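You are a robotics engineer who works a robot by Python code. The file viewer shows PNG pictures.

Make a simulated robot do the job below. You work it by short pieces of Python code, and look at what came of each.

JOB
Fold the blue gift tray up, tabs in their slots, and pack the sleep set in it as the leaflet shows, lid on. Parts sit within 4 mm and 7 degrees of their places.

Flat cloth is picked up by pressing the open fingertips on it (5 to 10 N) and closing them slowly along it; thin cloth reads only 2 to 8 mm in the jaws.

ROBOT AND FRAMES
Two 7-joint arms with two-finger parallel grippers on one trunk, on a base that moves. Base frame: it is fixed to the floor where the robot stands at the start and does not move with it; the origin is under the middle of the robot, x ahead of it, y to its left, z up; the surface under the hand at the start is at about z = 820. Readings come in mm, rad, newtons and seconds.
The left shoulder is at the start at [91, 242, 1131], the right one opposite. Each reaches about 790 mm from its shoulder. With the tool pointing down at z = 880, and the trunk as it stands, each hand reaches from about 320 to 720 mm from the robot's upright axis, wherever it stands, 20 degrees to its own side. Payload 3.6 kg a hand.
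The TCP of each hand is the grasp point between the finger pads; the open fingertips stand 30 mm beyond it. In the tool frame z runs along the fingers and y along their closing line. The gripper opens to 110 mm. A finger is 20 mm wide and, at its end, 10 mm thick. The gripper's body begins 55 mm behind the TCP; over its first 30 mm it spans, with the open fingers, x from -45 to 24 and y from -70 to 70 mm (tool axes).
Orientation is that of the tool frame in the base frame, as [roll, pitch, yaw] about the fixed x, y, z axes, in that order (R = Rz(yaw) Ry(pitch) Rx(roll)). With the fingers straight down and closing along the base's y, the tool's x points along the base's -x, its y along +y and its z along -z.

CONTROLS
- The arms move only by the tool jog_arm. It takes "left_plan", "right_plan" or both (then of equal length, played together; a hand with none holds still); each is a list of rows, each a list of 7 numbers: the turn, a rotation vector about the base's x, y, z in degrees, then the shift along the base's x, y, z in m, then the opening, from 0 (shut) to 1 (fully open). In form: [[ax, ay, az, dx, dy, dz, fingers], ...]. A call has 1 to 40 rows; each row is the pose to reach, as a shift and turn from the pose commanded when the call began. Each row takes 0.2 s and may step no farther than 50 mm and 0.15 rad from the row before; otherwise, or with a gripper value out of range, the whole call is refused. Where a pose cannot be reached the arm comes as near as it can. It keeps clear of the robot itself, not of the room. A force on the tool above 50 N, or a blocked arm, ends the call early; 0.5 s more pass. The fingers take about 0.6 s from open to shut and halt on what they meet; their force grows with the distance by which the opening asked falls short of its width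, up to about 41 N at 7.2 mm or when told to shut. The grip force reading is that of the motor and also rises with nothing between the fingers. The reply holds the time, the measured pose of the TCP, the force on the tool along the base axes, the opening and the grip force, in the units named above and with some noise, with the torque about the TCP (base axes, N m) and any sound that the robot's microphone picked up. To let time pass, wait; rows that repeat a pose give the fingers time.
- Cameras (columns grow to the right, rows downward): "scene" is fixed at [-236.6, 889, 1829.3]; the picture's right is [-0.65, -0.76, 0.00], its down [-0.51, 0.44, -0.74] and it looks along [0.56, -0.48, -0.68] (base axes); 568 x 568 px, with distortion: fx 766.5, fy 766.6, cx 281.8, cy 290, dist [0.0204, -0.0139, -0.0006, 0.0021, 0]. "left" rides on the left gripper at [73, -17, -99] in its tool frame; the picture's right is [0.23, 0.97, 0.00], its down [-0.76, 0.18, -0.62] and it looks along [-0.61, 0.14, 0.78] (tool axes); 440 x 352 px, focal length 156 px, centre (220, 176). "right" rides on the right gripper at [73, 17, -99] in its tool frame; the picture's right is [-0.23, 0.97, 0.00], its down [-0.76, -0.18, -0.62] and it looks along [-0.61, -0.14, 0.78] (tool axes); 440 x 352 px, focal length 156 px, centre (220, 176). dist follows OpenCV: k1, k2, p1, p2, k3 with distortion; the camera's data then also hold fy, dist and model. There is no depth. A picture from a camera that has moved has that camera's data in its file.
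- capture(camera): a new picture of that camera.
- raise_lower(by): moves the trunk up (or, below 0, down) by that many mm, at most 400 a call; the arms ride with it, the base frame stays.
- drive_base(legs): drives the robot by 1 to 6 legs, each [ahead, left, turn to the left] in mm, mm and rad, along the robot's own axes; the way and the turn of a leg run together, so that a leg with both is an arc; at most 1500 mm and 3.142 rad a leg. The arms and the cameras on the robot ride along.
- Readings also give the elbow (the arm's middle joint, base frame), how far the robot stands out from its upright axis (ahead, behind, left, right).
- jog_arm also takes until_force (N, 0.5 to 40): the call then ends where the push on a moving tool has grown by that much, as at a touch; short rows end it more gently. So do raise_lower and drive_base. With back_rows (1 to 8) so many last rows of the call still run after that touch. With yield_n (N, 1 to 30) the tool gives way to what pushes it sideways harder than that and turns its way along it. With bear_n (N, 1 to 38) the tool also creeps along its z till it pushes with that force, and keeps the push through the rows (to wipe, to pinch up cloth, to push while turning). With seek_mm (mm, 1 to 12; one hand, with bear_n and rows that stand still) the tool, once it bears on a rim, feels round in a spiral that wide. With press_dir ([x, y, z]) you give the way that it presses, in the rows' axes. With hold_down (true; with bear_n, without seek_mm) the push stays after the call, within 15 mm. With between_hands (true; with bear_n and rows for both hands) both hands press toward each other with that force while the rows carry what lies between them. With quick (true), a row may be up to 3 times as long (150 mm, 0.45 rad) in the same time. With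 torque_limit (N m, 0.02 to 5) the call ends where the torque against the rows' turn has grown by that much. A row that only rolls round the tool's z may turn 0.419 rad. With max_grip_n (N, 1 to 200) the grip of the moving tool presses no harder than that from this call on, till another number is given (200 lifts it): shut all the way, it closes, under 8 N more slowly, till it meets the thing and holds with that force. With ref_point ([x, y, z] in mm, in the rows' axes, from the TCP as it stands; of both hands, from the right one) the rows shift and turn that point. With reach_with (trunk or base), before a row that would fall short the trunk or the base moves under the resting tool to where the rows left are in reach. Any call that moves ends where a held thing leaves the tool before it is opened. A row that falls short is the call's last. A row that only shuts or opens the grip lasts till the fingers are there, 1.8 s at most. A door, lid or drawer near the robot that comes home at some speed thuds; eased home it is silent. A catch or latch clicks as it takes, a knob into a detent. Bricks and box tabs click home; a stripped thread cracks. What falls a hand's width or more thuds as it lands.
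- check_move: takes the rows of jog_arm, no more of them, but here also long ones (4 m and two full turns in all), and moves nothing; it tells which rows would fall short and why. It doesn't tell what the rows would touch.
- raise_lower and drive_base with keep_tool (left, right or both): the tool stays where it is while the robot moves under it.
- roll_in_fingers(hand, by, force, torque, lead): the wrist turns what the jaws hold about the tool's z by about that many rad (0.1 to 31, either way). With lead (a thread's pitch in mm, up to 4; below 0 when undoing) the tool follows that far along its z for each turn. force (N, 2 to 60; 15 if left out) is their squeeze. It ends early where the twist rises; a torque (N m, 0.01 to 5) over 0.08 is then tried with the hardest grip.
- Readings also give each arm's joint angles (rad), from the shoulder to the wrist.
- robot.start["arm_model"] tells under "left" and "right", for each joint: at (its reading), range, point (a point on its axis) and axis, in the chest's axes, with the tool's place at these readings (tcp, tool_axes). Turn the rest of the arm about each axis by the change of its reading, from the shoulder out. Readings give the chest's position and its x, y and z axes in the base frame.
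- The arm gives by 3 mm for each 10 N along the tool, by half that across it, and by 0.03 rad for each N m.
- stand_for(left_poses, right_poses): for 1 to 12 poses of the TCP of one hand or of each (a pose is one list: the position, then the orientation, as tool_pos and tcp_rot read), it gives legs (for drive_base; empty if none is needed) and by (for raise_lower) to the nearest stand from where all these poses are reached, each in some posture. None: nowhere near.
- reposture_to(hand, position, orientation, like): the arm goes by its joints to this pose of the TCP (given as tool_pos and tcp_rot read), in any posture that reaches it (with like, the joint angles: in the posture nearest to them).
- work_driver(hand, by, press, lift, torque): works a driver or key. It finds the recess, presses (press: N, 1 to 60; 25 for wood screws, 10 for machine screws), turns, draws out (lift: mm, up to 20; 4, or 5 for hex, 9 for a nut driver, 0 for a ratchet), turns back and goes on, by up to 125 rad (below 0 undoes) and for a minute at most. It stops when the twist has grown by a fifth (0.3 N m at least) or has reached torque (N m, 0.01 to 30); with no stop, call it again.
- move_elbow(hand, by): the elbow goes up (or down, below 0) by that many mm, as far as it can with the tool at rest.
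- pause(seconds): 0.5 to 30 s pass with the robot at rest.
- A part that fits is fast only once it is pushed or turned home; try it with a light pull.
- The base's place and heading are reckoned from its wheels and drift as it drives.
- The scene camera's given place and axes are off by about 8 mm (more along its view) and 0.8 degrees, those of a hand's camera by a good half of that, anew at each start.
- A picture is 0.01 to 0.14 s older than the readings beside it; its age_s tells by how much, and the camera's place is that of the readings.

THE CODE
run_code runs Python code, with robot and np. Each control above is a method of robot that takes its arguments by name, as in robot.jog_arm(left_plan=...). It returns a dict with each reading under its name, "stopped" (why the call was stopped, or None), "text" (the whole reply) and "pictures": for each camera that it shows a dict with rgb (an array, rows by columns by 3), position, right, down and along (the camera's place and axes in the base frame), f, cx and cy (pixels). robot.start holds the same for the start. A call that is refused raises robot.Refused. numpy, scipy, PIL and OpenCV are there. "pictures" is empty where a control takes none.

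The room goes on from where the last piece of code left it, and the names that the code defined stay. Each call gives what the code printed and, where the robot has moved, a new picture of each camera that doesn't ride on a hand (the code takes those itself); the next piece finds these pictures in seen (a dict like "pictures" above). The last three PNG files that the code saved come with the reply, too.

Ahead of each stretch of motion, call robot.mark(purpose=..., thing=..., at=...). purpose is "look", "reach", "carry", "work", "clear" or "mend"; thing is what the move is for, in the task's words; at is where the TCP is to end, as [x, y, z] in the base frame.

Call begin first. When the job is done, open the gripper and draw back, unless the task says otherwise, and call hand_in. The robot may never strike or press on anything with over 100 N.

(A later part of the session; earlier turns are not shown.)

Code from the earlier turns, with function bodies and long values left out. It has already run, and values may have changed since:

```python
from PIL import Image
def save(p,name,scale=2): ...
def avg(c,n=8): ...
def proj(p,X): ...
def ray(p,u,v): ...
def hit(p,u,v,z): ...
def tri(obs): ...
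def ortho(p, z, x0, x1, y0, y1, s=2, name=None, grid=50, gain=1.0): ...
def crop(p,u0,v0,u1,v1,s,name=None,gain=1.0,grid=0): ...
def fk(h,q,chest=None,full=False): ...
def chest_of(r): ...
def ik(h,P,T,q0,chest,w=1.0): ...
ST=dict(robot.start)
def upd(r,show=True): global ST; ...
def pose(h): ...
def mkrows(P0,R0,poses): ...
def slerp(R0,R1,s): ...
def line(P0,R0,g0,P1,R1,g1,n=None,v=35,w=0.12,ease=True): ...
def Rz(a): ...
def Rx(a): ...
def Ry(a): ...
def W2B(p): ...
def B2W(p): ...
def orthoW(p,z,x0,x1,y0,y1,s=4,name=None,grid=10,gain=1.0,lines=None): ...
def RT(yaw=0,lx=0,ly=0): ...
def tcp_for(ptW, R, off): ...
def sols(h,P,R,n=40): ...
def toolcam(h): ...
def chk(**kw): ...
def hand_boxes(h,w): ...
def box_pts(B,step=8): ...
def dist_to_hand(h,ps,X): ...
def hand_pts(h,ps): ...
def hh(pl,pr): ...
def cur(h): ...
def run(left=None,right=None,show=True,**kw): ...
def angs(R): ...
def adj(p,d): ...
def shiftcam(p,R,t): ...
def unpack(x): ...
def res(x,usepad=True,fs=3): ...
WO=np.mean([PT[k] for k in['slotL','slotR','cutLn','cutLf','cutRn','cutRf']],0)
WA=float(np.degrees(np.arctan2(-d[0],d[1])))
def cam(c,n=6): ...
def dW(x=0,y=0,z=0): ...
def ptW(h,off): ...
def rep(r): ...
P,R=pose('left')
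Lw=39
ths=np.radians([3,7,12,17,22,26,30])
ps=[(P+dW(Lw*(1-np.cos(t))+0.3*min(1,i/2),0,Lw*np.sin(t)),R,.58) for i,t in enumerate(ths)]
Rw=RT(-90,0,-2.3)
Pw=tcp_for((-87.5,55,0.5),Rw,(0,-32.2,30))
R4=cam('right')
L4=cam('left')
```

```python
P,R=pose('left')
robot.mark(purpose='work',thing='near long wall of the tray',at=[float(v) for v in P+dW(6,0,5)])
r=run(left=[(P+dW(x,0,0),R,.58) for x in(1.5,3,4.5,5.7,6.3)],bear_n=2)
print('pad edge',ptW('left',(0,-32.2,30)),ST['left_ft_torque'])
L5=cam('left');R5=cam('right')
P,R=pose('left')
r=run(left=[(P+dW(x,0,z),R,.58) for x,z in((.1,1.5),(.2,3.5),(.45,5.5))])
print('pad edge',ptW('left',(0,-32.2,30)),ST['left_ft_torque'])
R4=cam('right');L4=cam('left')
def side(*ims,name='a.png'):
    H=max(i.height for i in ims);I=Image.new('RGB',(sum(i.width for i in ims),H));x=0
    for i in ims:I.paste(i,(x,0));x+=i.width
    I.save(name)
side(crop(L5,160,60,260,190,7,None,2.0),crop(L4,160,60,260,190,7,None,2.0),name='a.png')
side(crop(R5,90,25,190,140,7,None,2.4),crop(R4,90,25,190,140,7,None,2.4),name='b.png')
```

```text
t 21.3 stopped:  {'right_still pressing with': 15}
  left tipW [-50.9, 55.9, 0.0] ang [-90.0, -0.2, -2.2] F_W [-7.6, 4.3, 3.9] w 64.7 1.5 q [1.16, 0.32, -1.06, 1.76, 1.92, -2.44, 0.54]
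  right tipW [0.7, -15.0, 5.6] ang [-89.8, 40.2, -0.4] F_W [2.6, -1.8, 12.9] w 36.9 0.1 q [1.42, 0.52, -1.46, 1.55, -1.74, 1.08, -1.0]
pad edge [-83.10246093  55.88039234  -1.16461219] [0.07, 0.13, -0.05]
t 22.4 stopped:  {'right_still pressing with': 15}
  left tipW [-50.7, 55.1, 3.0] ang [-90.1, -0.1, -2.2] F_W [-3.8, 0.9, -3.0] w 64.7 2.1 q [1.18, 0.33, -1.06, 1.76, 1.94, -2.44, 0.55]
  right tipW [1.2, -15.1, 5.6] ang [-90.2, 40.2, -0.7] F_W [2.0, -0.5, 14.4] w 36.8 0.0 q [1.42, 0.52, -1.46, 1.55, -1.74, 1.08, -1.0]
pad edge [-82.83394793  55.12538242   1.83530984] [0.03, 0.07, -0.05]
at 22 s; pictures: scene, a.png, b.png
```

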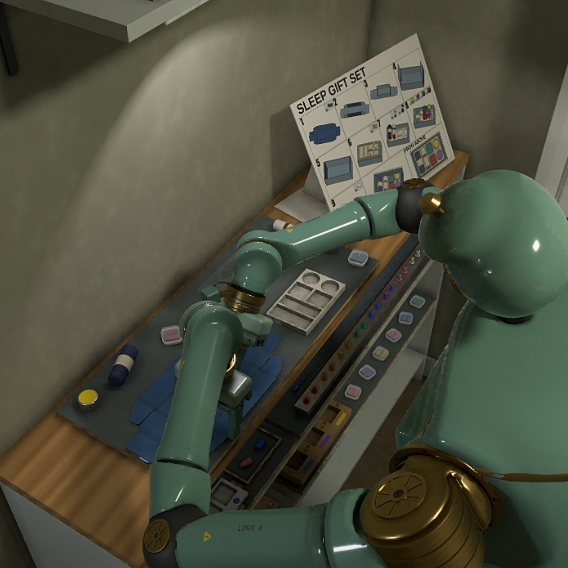

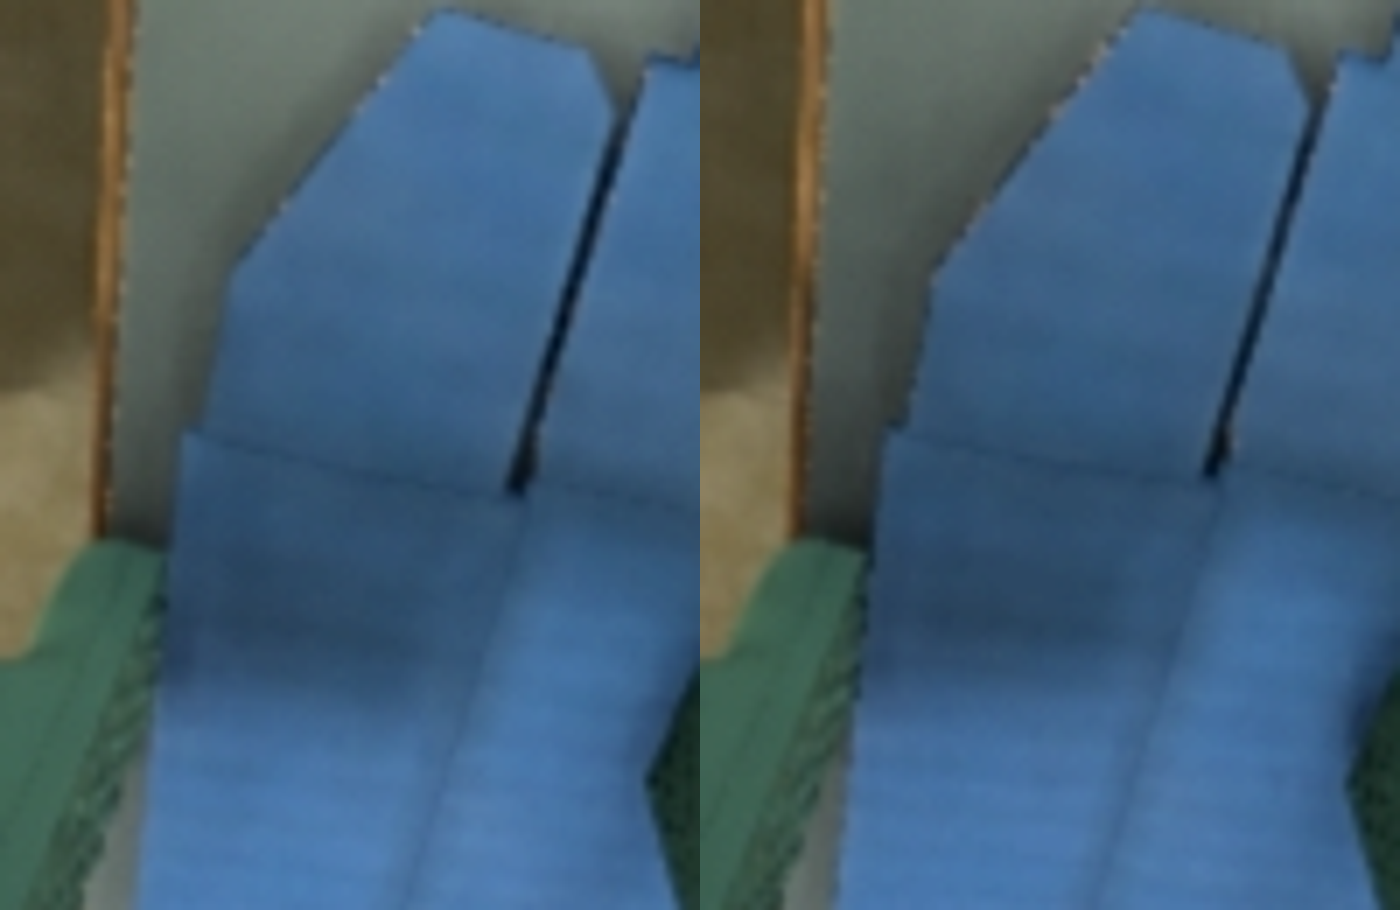

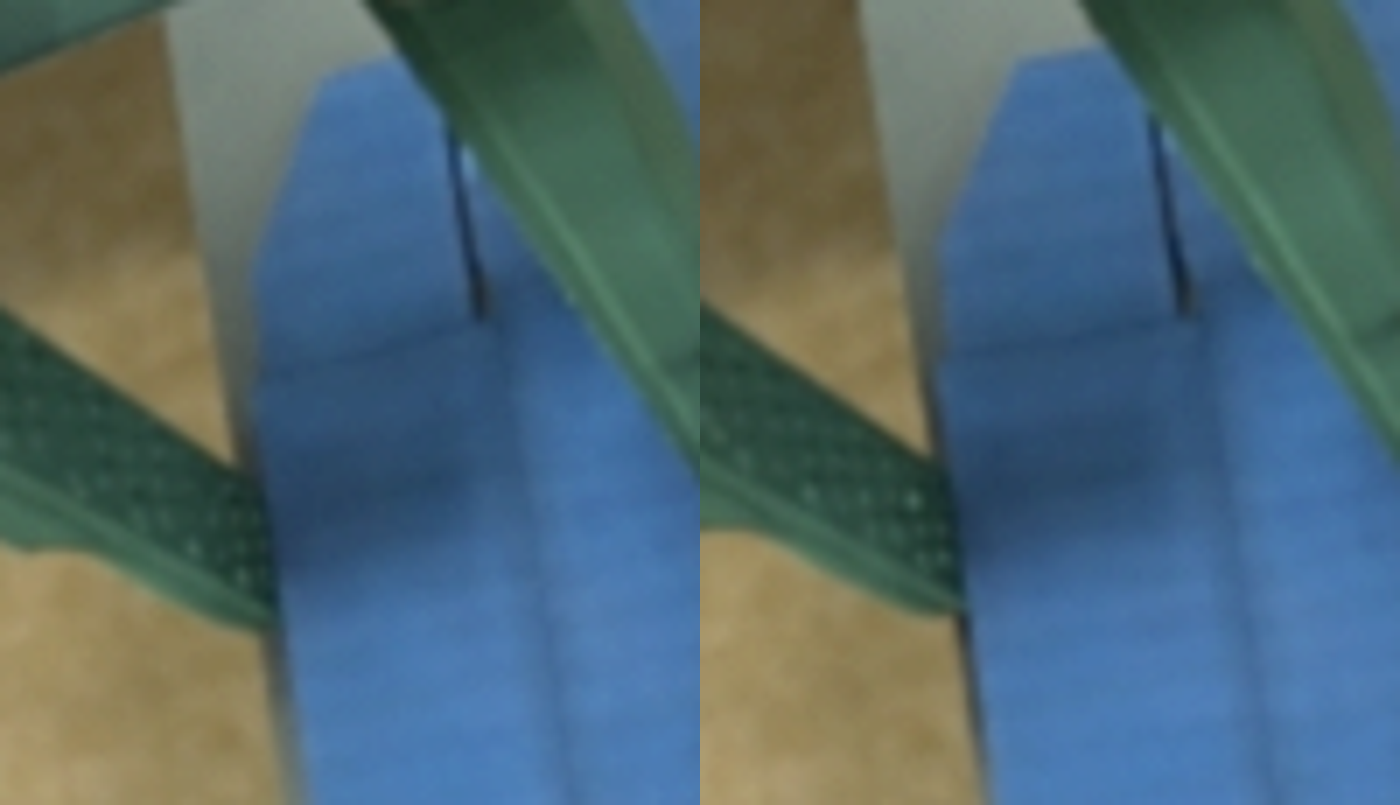

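```python
P,R=pose('left');t0=np.radians(7)
ps=[]
for i,(t,lead) in enumerate([(7.5,1.0),(10,1.3),(15,1.4),(21,1.5),(28,1.5),(35,1.6),(41,1.8)]):
    t=np.radians(t);ps.append((P+dW(Lw*(np.cos(t0)-np.cos(t))+lead,0,Lw*(np.sin(t)-np.sin(t0))),R,.58))
robot.mark(purpose='work',thing='near long wall of the tray',at=[float(v) for v in ps[-1][0]])
r=run(left=ps)
print('pad edge',ptW('left',(0,-32.2,30)),ST['left_ft_torque'])
R4=cam('right');L4=cam('left')
crop(L4,130,40,330,230,6,'a.png',2.0);crop(R4,60,0,330,220,5,'b.png',2.4)
```

```text
t 24.0 stopped:  {'right_still pressing with': 15}
  left tipW [-36.3, 53.3, 23.9] ang [-90.0, -0.2, -2.3] F_W [-0.3, -0.6, 0.8] w 64.4 0.0 q [1.24, 0.32, -1.07, 1.72, 2.0, -2.45, 0.55]
  right tipW [0.6, -15.1, 7.3] ang [-90.2, 40.2, -0.7] F_W [1.4, -0.9, 15.1] w 36.8 0.0 q [1.42, 0.52, -1.45, 1.55, -1.74, 1.08, -1.0]
pad edge [-68.44220466  53.31039157  22.67335103] [0.03, -0.02, 0.02]
at 24 s; pictures: scene, a.png, b.png
```

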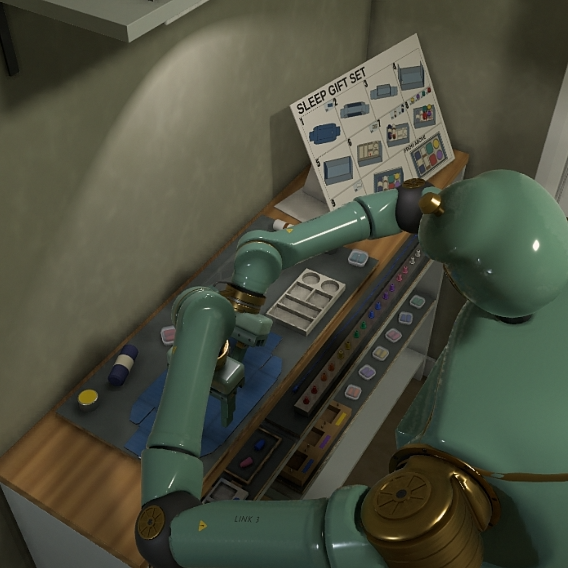

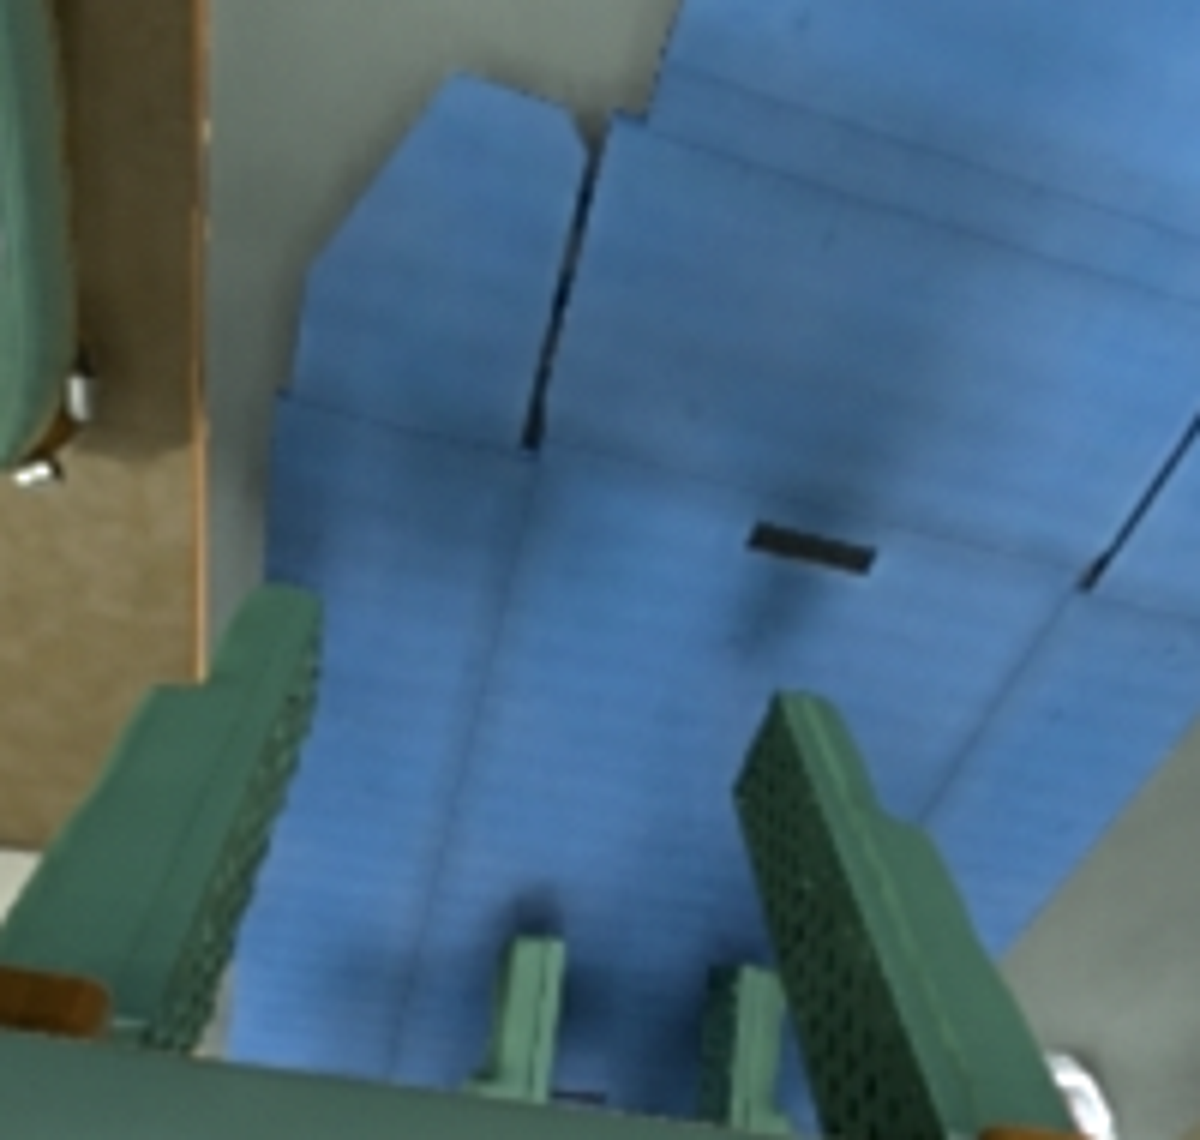

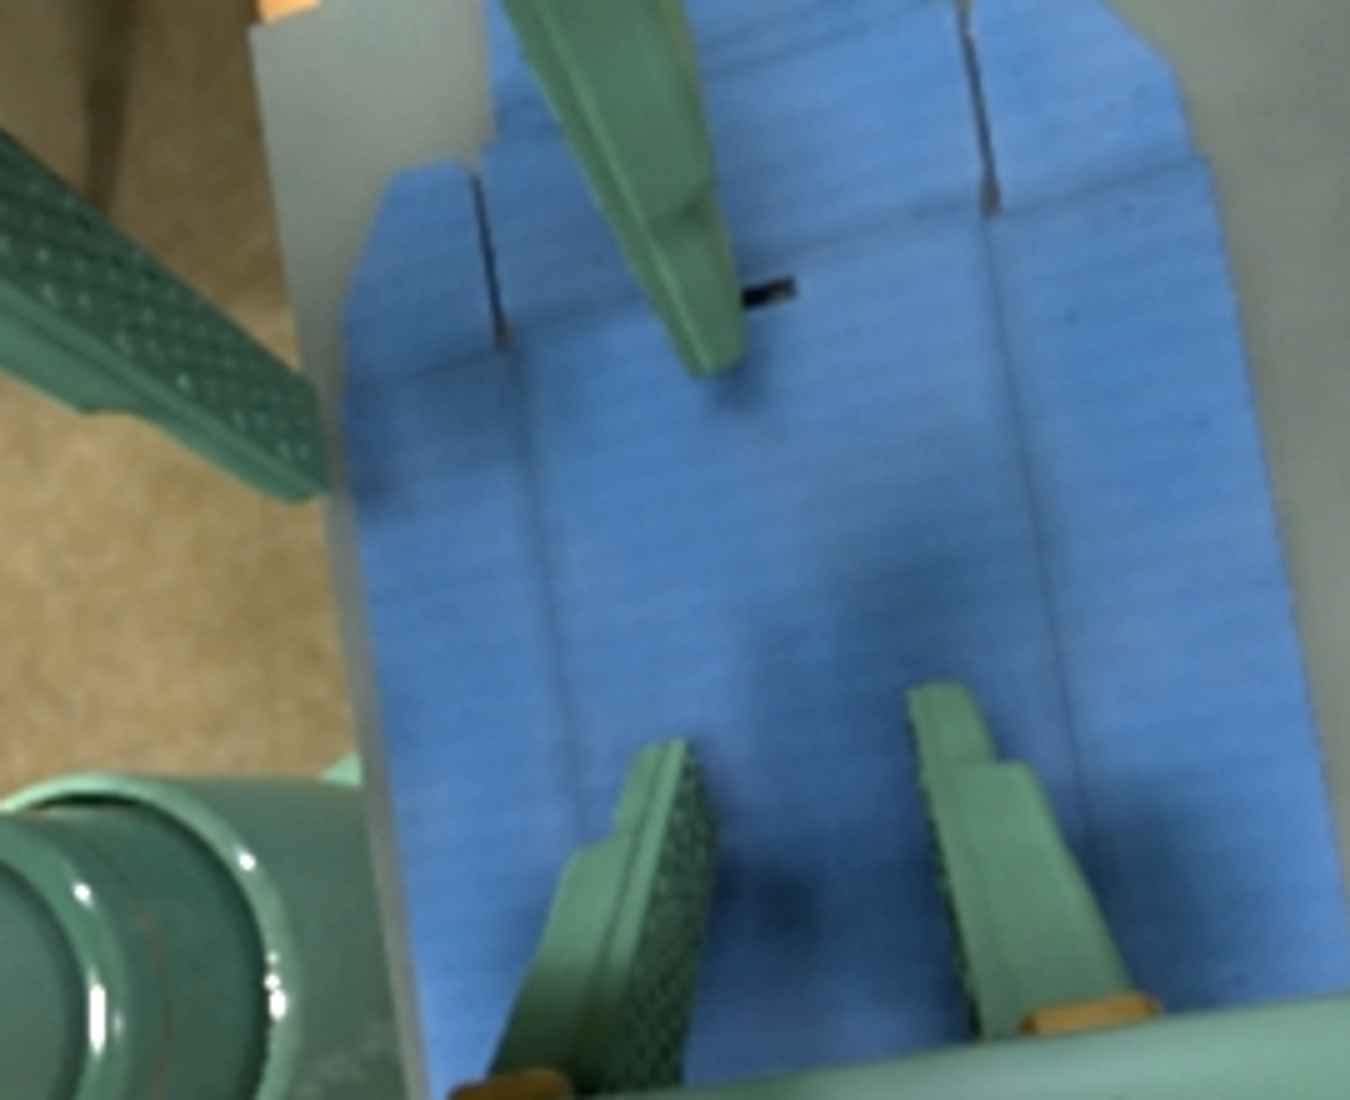

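```python
orthoW(L4,0,-110,110,-100,185,4.5,'a.png',gain=1.8)
orthoW(R4,0,-110,110,-100,185,4.5,'b.png',gain=2.2)
```

```text
at 24 s; pictures: a.png, b.png
```

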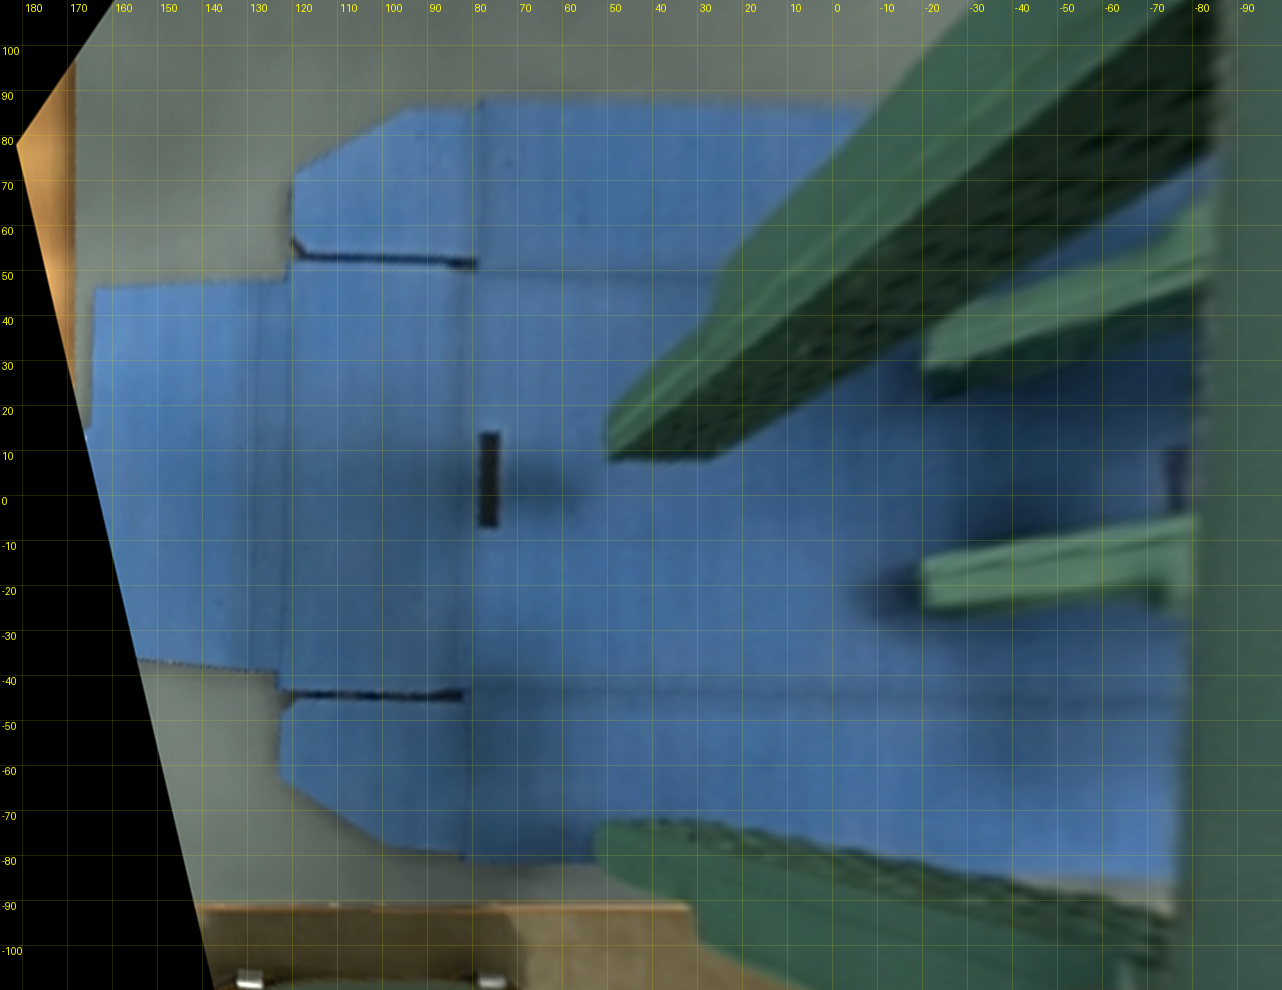

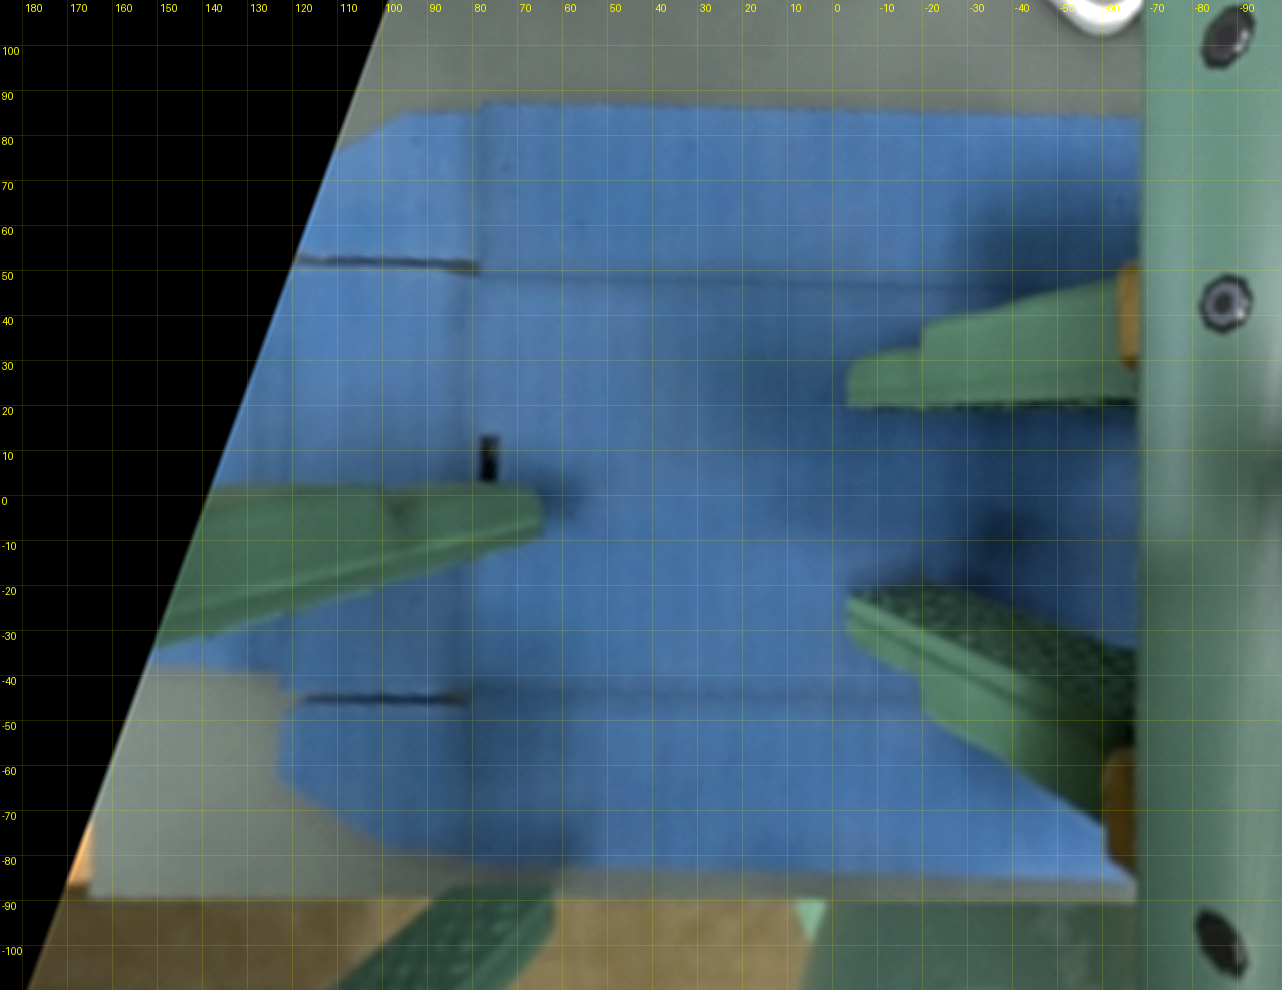

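```python
def reframe(dx=0,dy=0,da=0,dz=0):
    global WO,WA
    WO=W2B([dx,dy,dz]);WA=WA+da
reframe(1.6,0.3,-1.25)
Rw=RT(-90,0,-2.3)
Pw=tcp_for((-87.5,46,0.5),Rw,(0,-32.2,30))
robot.mark(purpose='mend',thing='near long wall of the tray',at=[float(v) for v in Pw])
r=run(right=[cur('right')]*4,bear_n=32,press_dir=[0,0,-1],hold_down=True)
r=run(left=[(Pw+dW(7,3,17),Rw,.58),(Pw+dW(0,0,8),Rw,.58),(Pw+dW(0,0,2),Rw,.58)],show=False)
print('pad edge',ptW('left',(0,-32.2,30)))
r=run(left=[cur('left')]*6,bear_n=3)
print('pad edge',ptW('left',(0,-32.2,30)),'other',ptW('left',(0,32.2,30)),ST['left_ft_torque'],'clear',hh(cur('left'),cur('right')))
R4=cam('right');L4=cam('left')
crop(L4,130,60,330,230,6,'a.png',2.0);crop(R4,60,30,330,220,5,'b.png',2.4)
```

```text
t 25.0 stopped:  {'left_mean force': [0.37, -0.02, 0.32], 'right_mean force': [0.69, -1.85, 27.75], 'right_still pressing with': 32}
  left tipW [-41.8, 53.9, 26.0] ang [-88.8, -0.1, -2.5] F_W [-0.6, -0.0, 0.3] w 64.4 0.0 q [1.24, 0.32, -1.07, 1.72, 2.0, -2.45, 0.55]
  right tipW [-0.7, -15.4, 7.2] ang [-88.3, 41.1, 0.8] F_W [0.5, -2.7, 30.5] w 36.8 0.1 q [1.41, 0.52, -1.45, 1.54, -1.72, 1.07, -1.02]
pad edge [-84.88578963  43.4604823    1.30446308]
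t 28.0 stopped:  {'left_mean force': [-0.3, 0.33, 1.08], 'right_mean force': [1.2, -1.85, 30.74], 'right_still pressing with': 32}
  left tipW [-52.7, 45.3, -1.0] ang [-89.8, 0.2, -2.2] F_W [-2.5, 1.0, 3.7] w 64.3 0.1 q [1.16, 0.29, -1.06, 1.73, 1.92, -2.45, 0.53]
  right tipW [-0.7, -15.4, 7.3] ang [-88.4, 41.2, 0.6] F_W [1.2, -1.9, 29.9] w 36.8 0.0 q [1.41, 0.52, -1.45, 1.54, -1.72, 1.07, -1.02]
pad edge [-84.92251332  45.13638545  -2.19553692] other [-20.57099899  45.39853097   0.28919319] [-0.07, 0.1, -0.04] clear 18.6
at 28 s; pictures: scene, a.png, b.png
```

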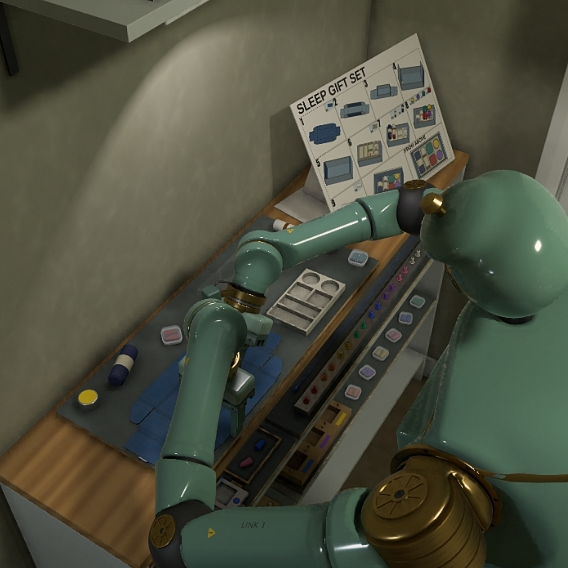

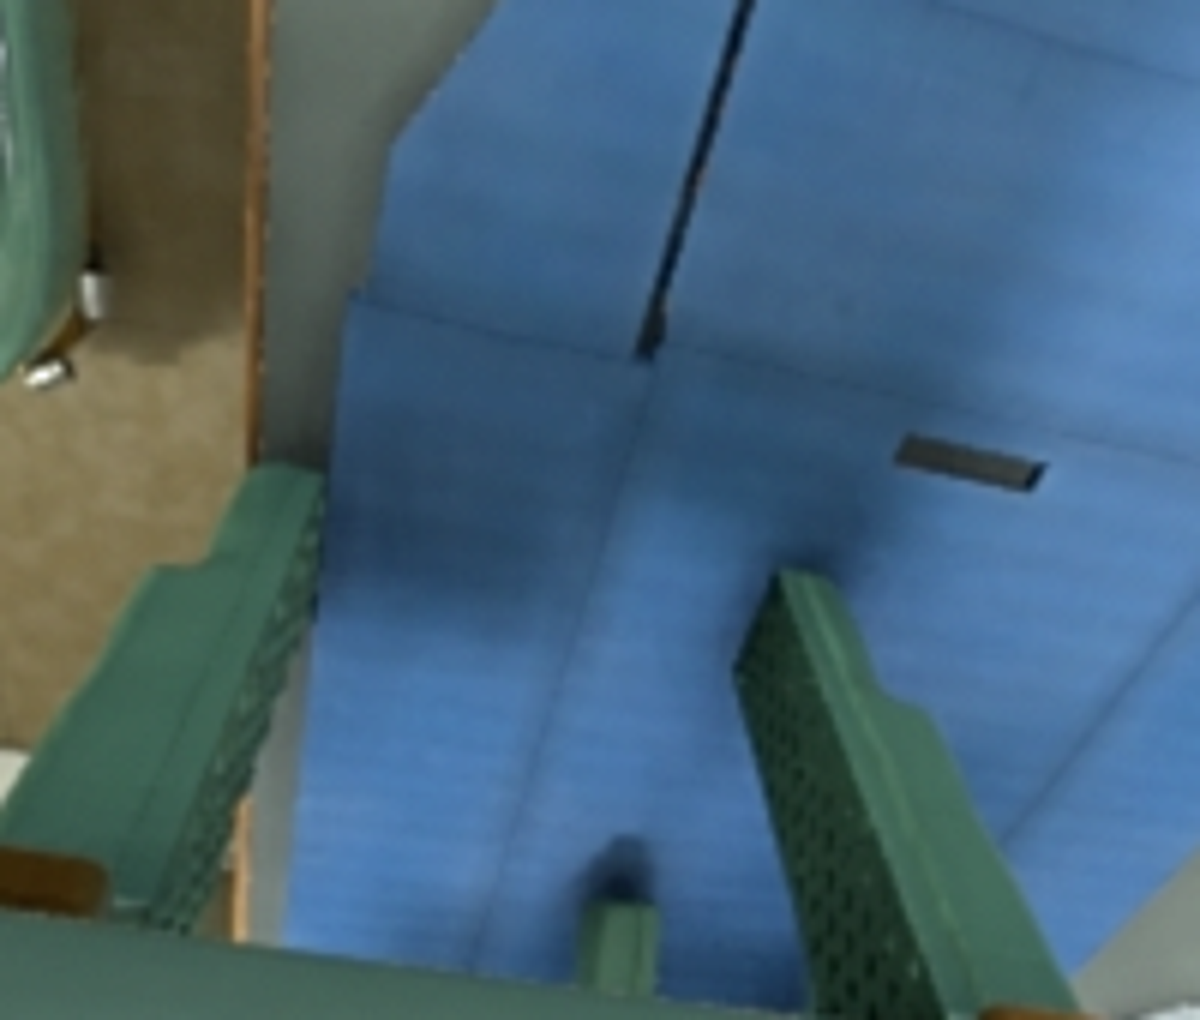

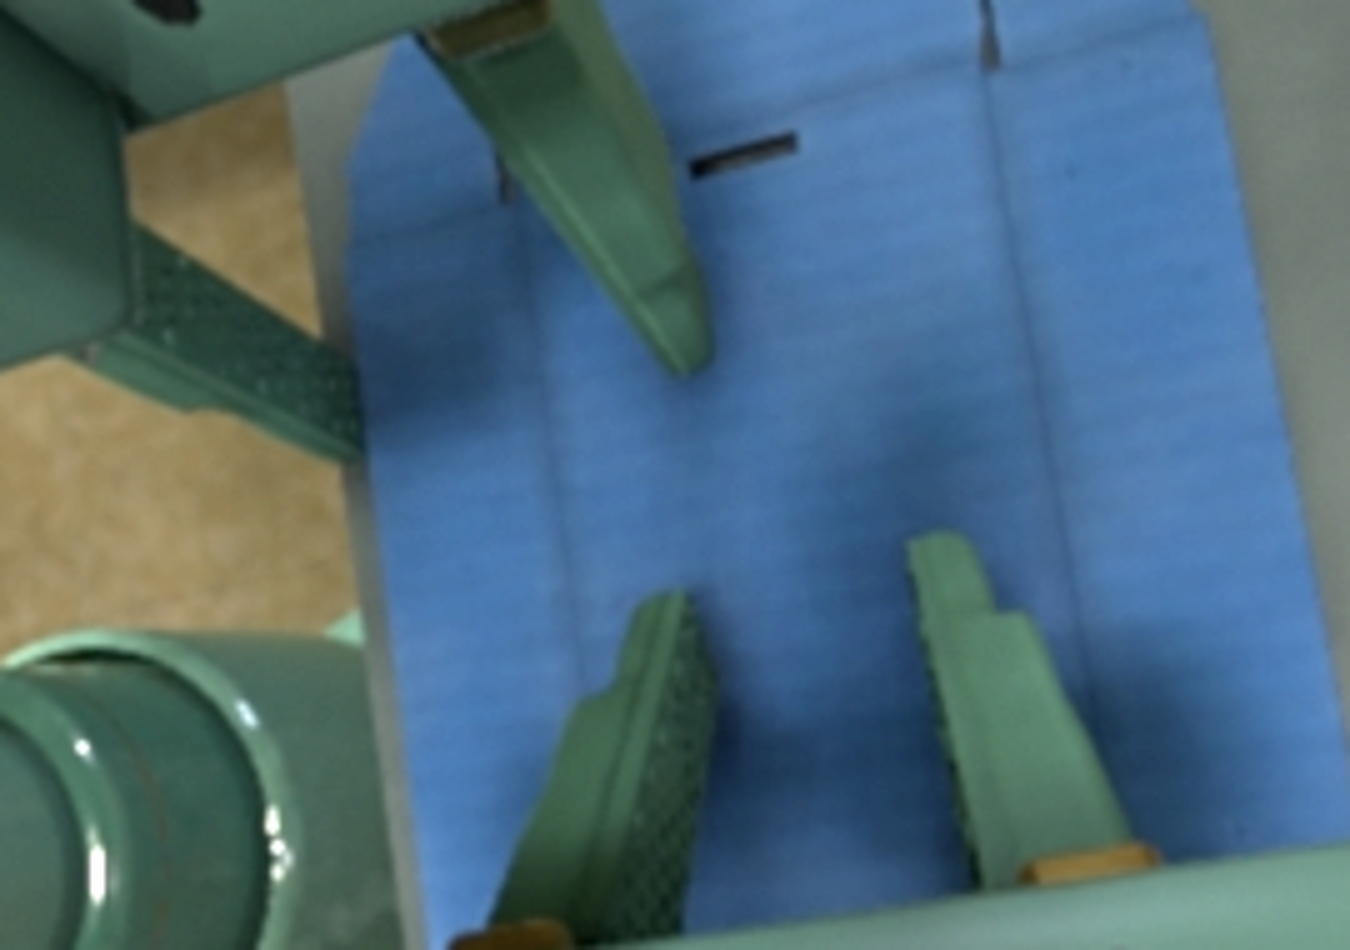

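```python
robot.mark(purpose='work',thing='near long wall of the tray',at=[float(v) for v in pose('left')[0]+dW(2,0,9)])
pd=[float(v) for v in dW(1,0,0)]
r=run(left=[cur('left')]*4,bear_n=10,press_dir=pd)
print('pad edge',ptW('left',(0,-32.2,30)))
L5=cam('left');R5=cam('right')
P,R=pose('left')
r=run(left=[(P+dW(0,0,z),R,.58) for z in(1.5,3.5,5.5,7.5,9,9,9)],bear_n=10,press_dir=pd)
print('pad edge',ptW('left',(0,-32.2,30)),ST['left_ft_torque'])
R4=cam('right');L4=cam('left')
side(crop(L5,160,60,260,190,7,None,2.0),crop(L4,160,60,260,190,7,None,2.0),name='a.png')
side(crop(R5,90,25,190,140,7,None,2.4),crop(R4,90,25,190,140,7,None,2.4),name='b.png')
```

```text
t 29.1 stopped:  {'left_mean force': [-6.63, 0.7, 4.2], 'right_mean force': [2.87, -1.21, 30.58], 'right_still pressing with': 32}
  left tipW [-52.0, 46.3, -0.6] ang [-89.8, 0.2, -2.1] F_W [-10.6, 1.3, 4.9] w 64.5 0.8 q [1.16, 0.29, -1.06, 1.72, 1.92, -2.45, 0.52]
  right tipW [-0.6, -15.4, 7.3] ang [-88.5, 41.2, 0.5] F_W [3.8, -1.8, 30.9] w 36.8 0.2 q [1.4, 0.52, -1.45, 1.54, -1.72, 1.07, -1.02]
pad edge [-84.14390663  46.24617131  -1.73354701]
t 30.7 stopped:  {'left_mean force': [-9.77, 0.14, -2.31], 'right_mean force': [2.79, -1.79, 31.92], 'right_still pressing with': 32}
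  left tipW [-50.4, 45.8, 4.4] ang [-90.1, 0.4, -1.6] F_W [-10.2, 2.7, -2.3] w 65.4 4.4 q [1.19, 0.29, -1.07, 1.72, 1.95, -2.45, 0.53]
  right tipW [-0.6, -15.3, 7.2] ang [-88.5, 41.1, 0.6] F_W [2.1, -2.6, 32.0] w 36.8 0.0 q [1.4, 0.52, -1.44, 1.54, -1.72, 1.07, -1.02]
pad edge [-82.62473061  45.90179821   3.54805556] [0.0, 0.22, -0.1]
at 31 s; pictures: scene, a.png, b.png
```

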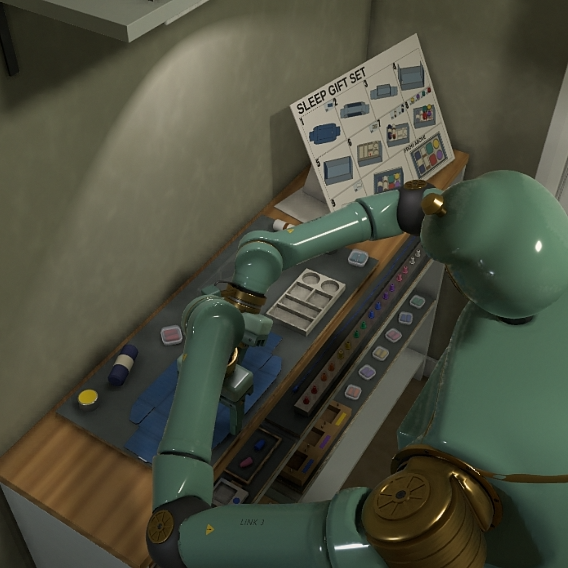

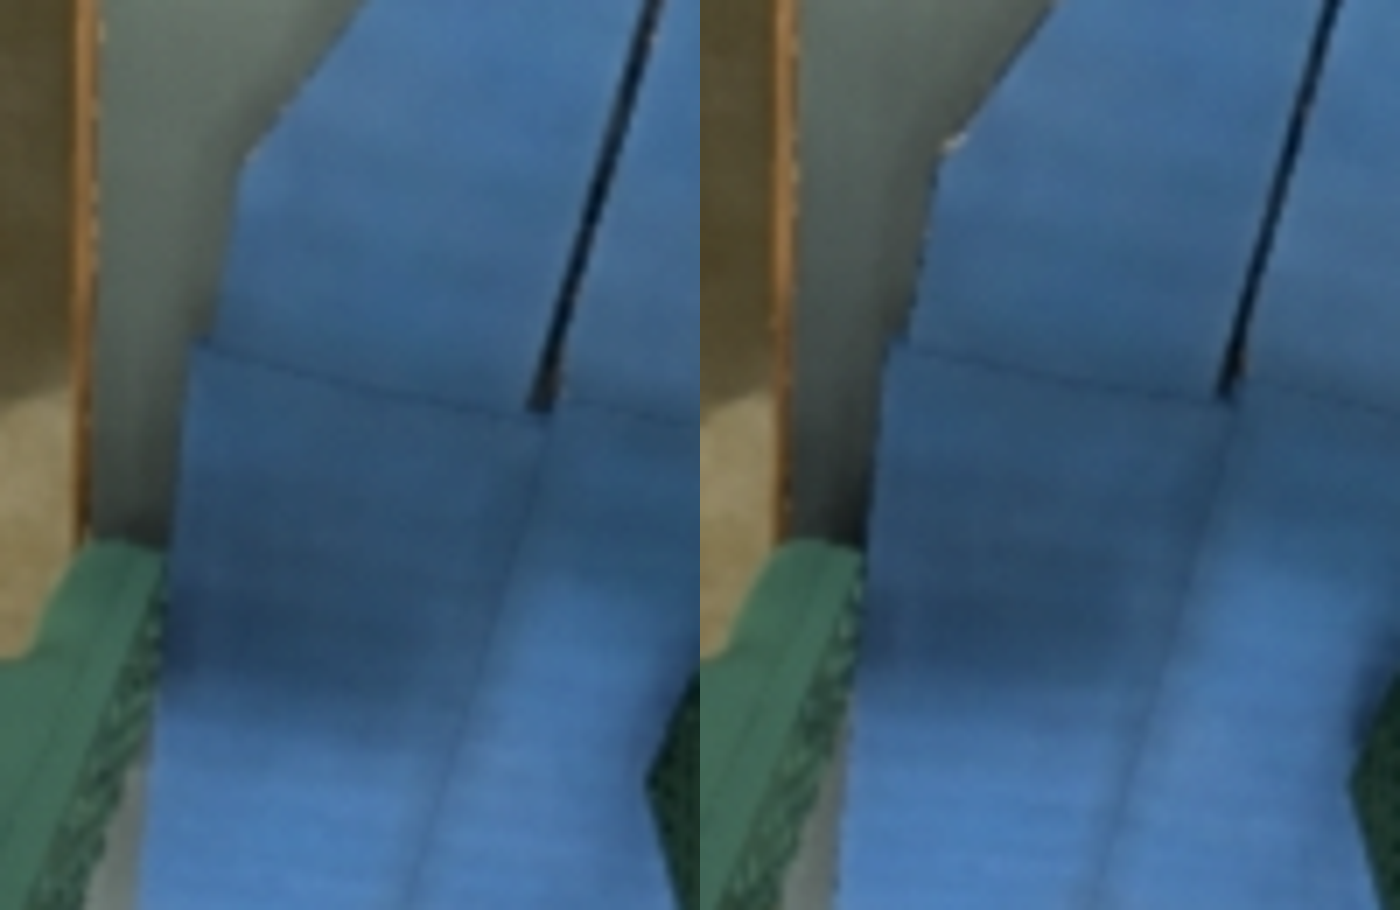

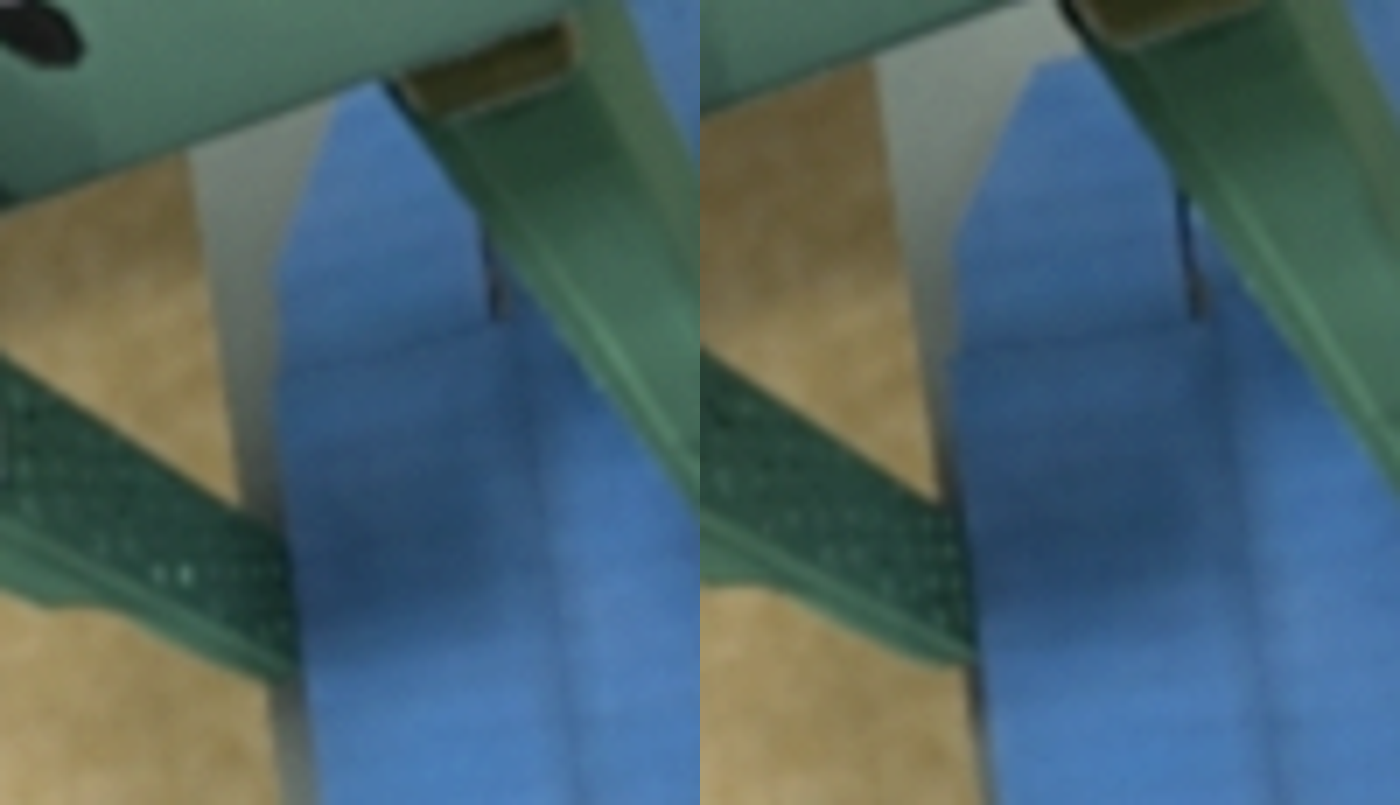

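```python
P,R=pose('left');t0=np.radians(8)
ps=[(P+dW(Lw*(np.cos(t0)-np.cos(t)),0,Lw*(np.sin(t)-np.sin(t0))),R,.58) for t in np.radians([11,14,18,22,26,26,26])]
robot.mark(purpose='work',thing='near long wall of the tray',at=[float(v) for v in ps[-1][0]])
r=run(left=ps,bear_n=10,press_dir=pd)
print('pad edge',ptW('left',(0,-32.2,30)),ST['left_ft_torque'])
R4=cam('right');L4=cam('left')
crop(L4,130,40,330,230,6,'a.png',2.0);crop(R4,60,0,330,220,5,'b.png',2.4)
```

```text
t 32.5 stopped:  {'left_mean force': [0.23, -0.1, 0.05], 'right_mean force': [0.67, -1.29, 32.61], 'right_still pressing with': 32}
  left tipW [-37.1, 44.8, 18.3] ang [-89.7, 0.2, -2.2] F_W [-0.3, 0.2, 0.4] w 64.2 0.1 q [1.23, 0.28, -1.07, 1.68, 1.97, -2.45, 0.51]
  right tipW [-0.4, -15.4, 7.3] ang [-88.6, 41.2, 0.5] F_W [0.7, -0.4, 31.6] w 36.8 0.0 q [1.4, 0.52, -1.44, 1.54, -1.72, 1.07, -1.02]
pad edge [-69.26826111  44.60623695  17.13549697] [-0.02, 0.0, 0.0]
at 33 s; pictures: scene, a.png, b.png
```

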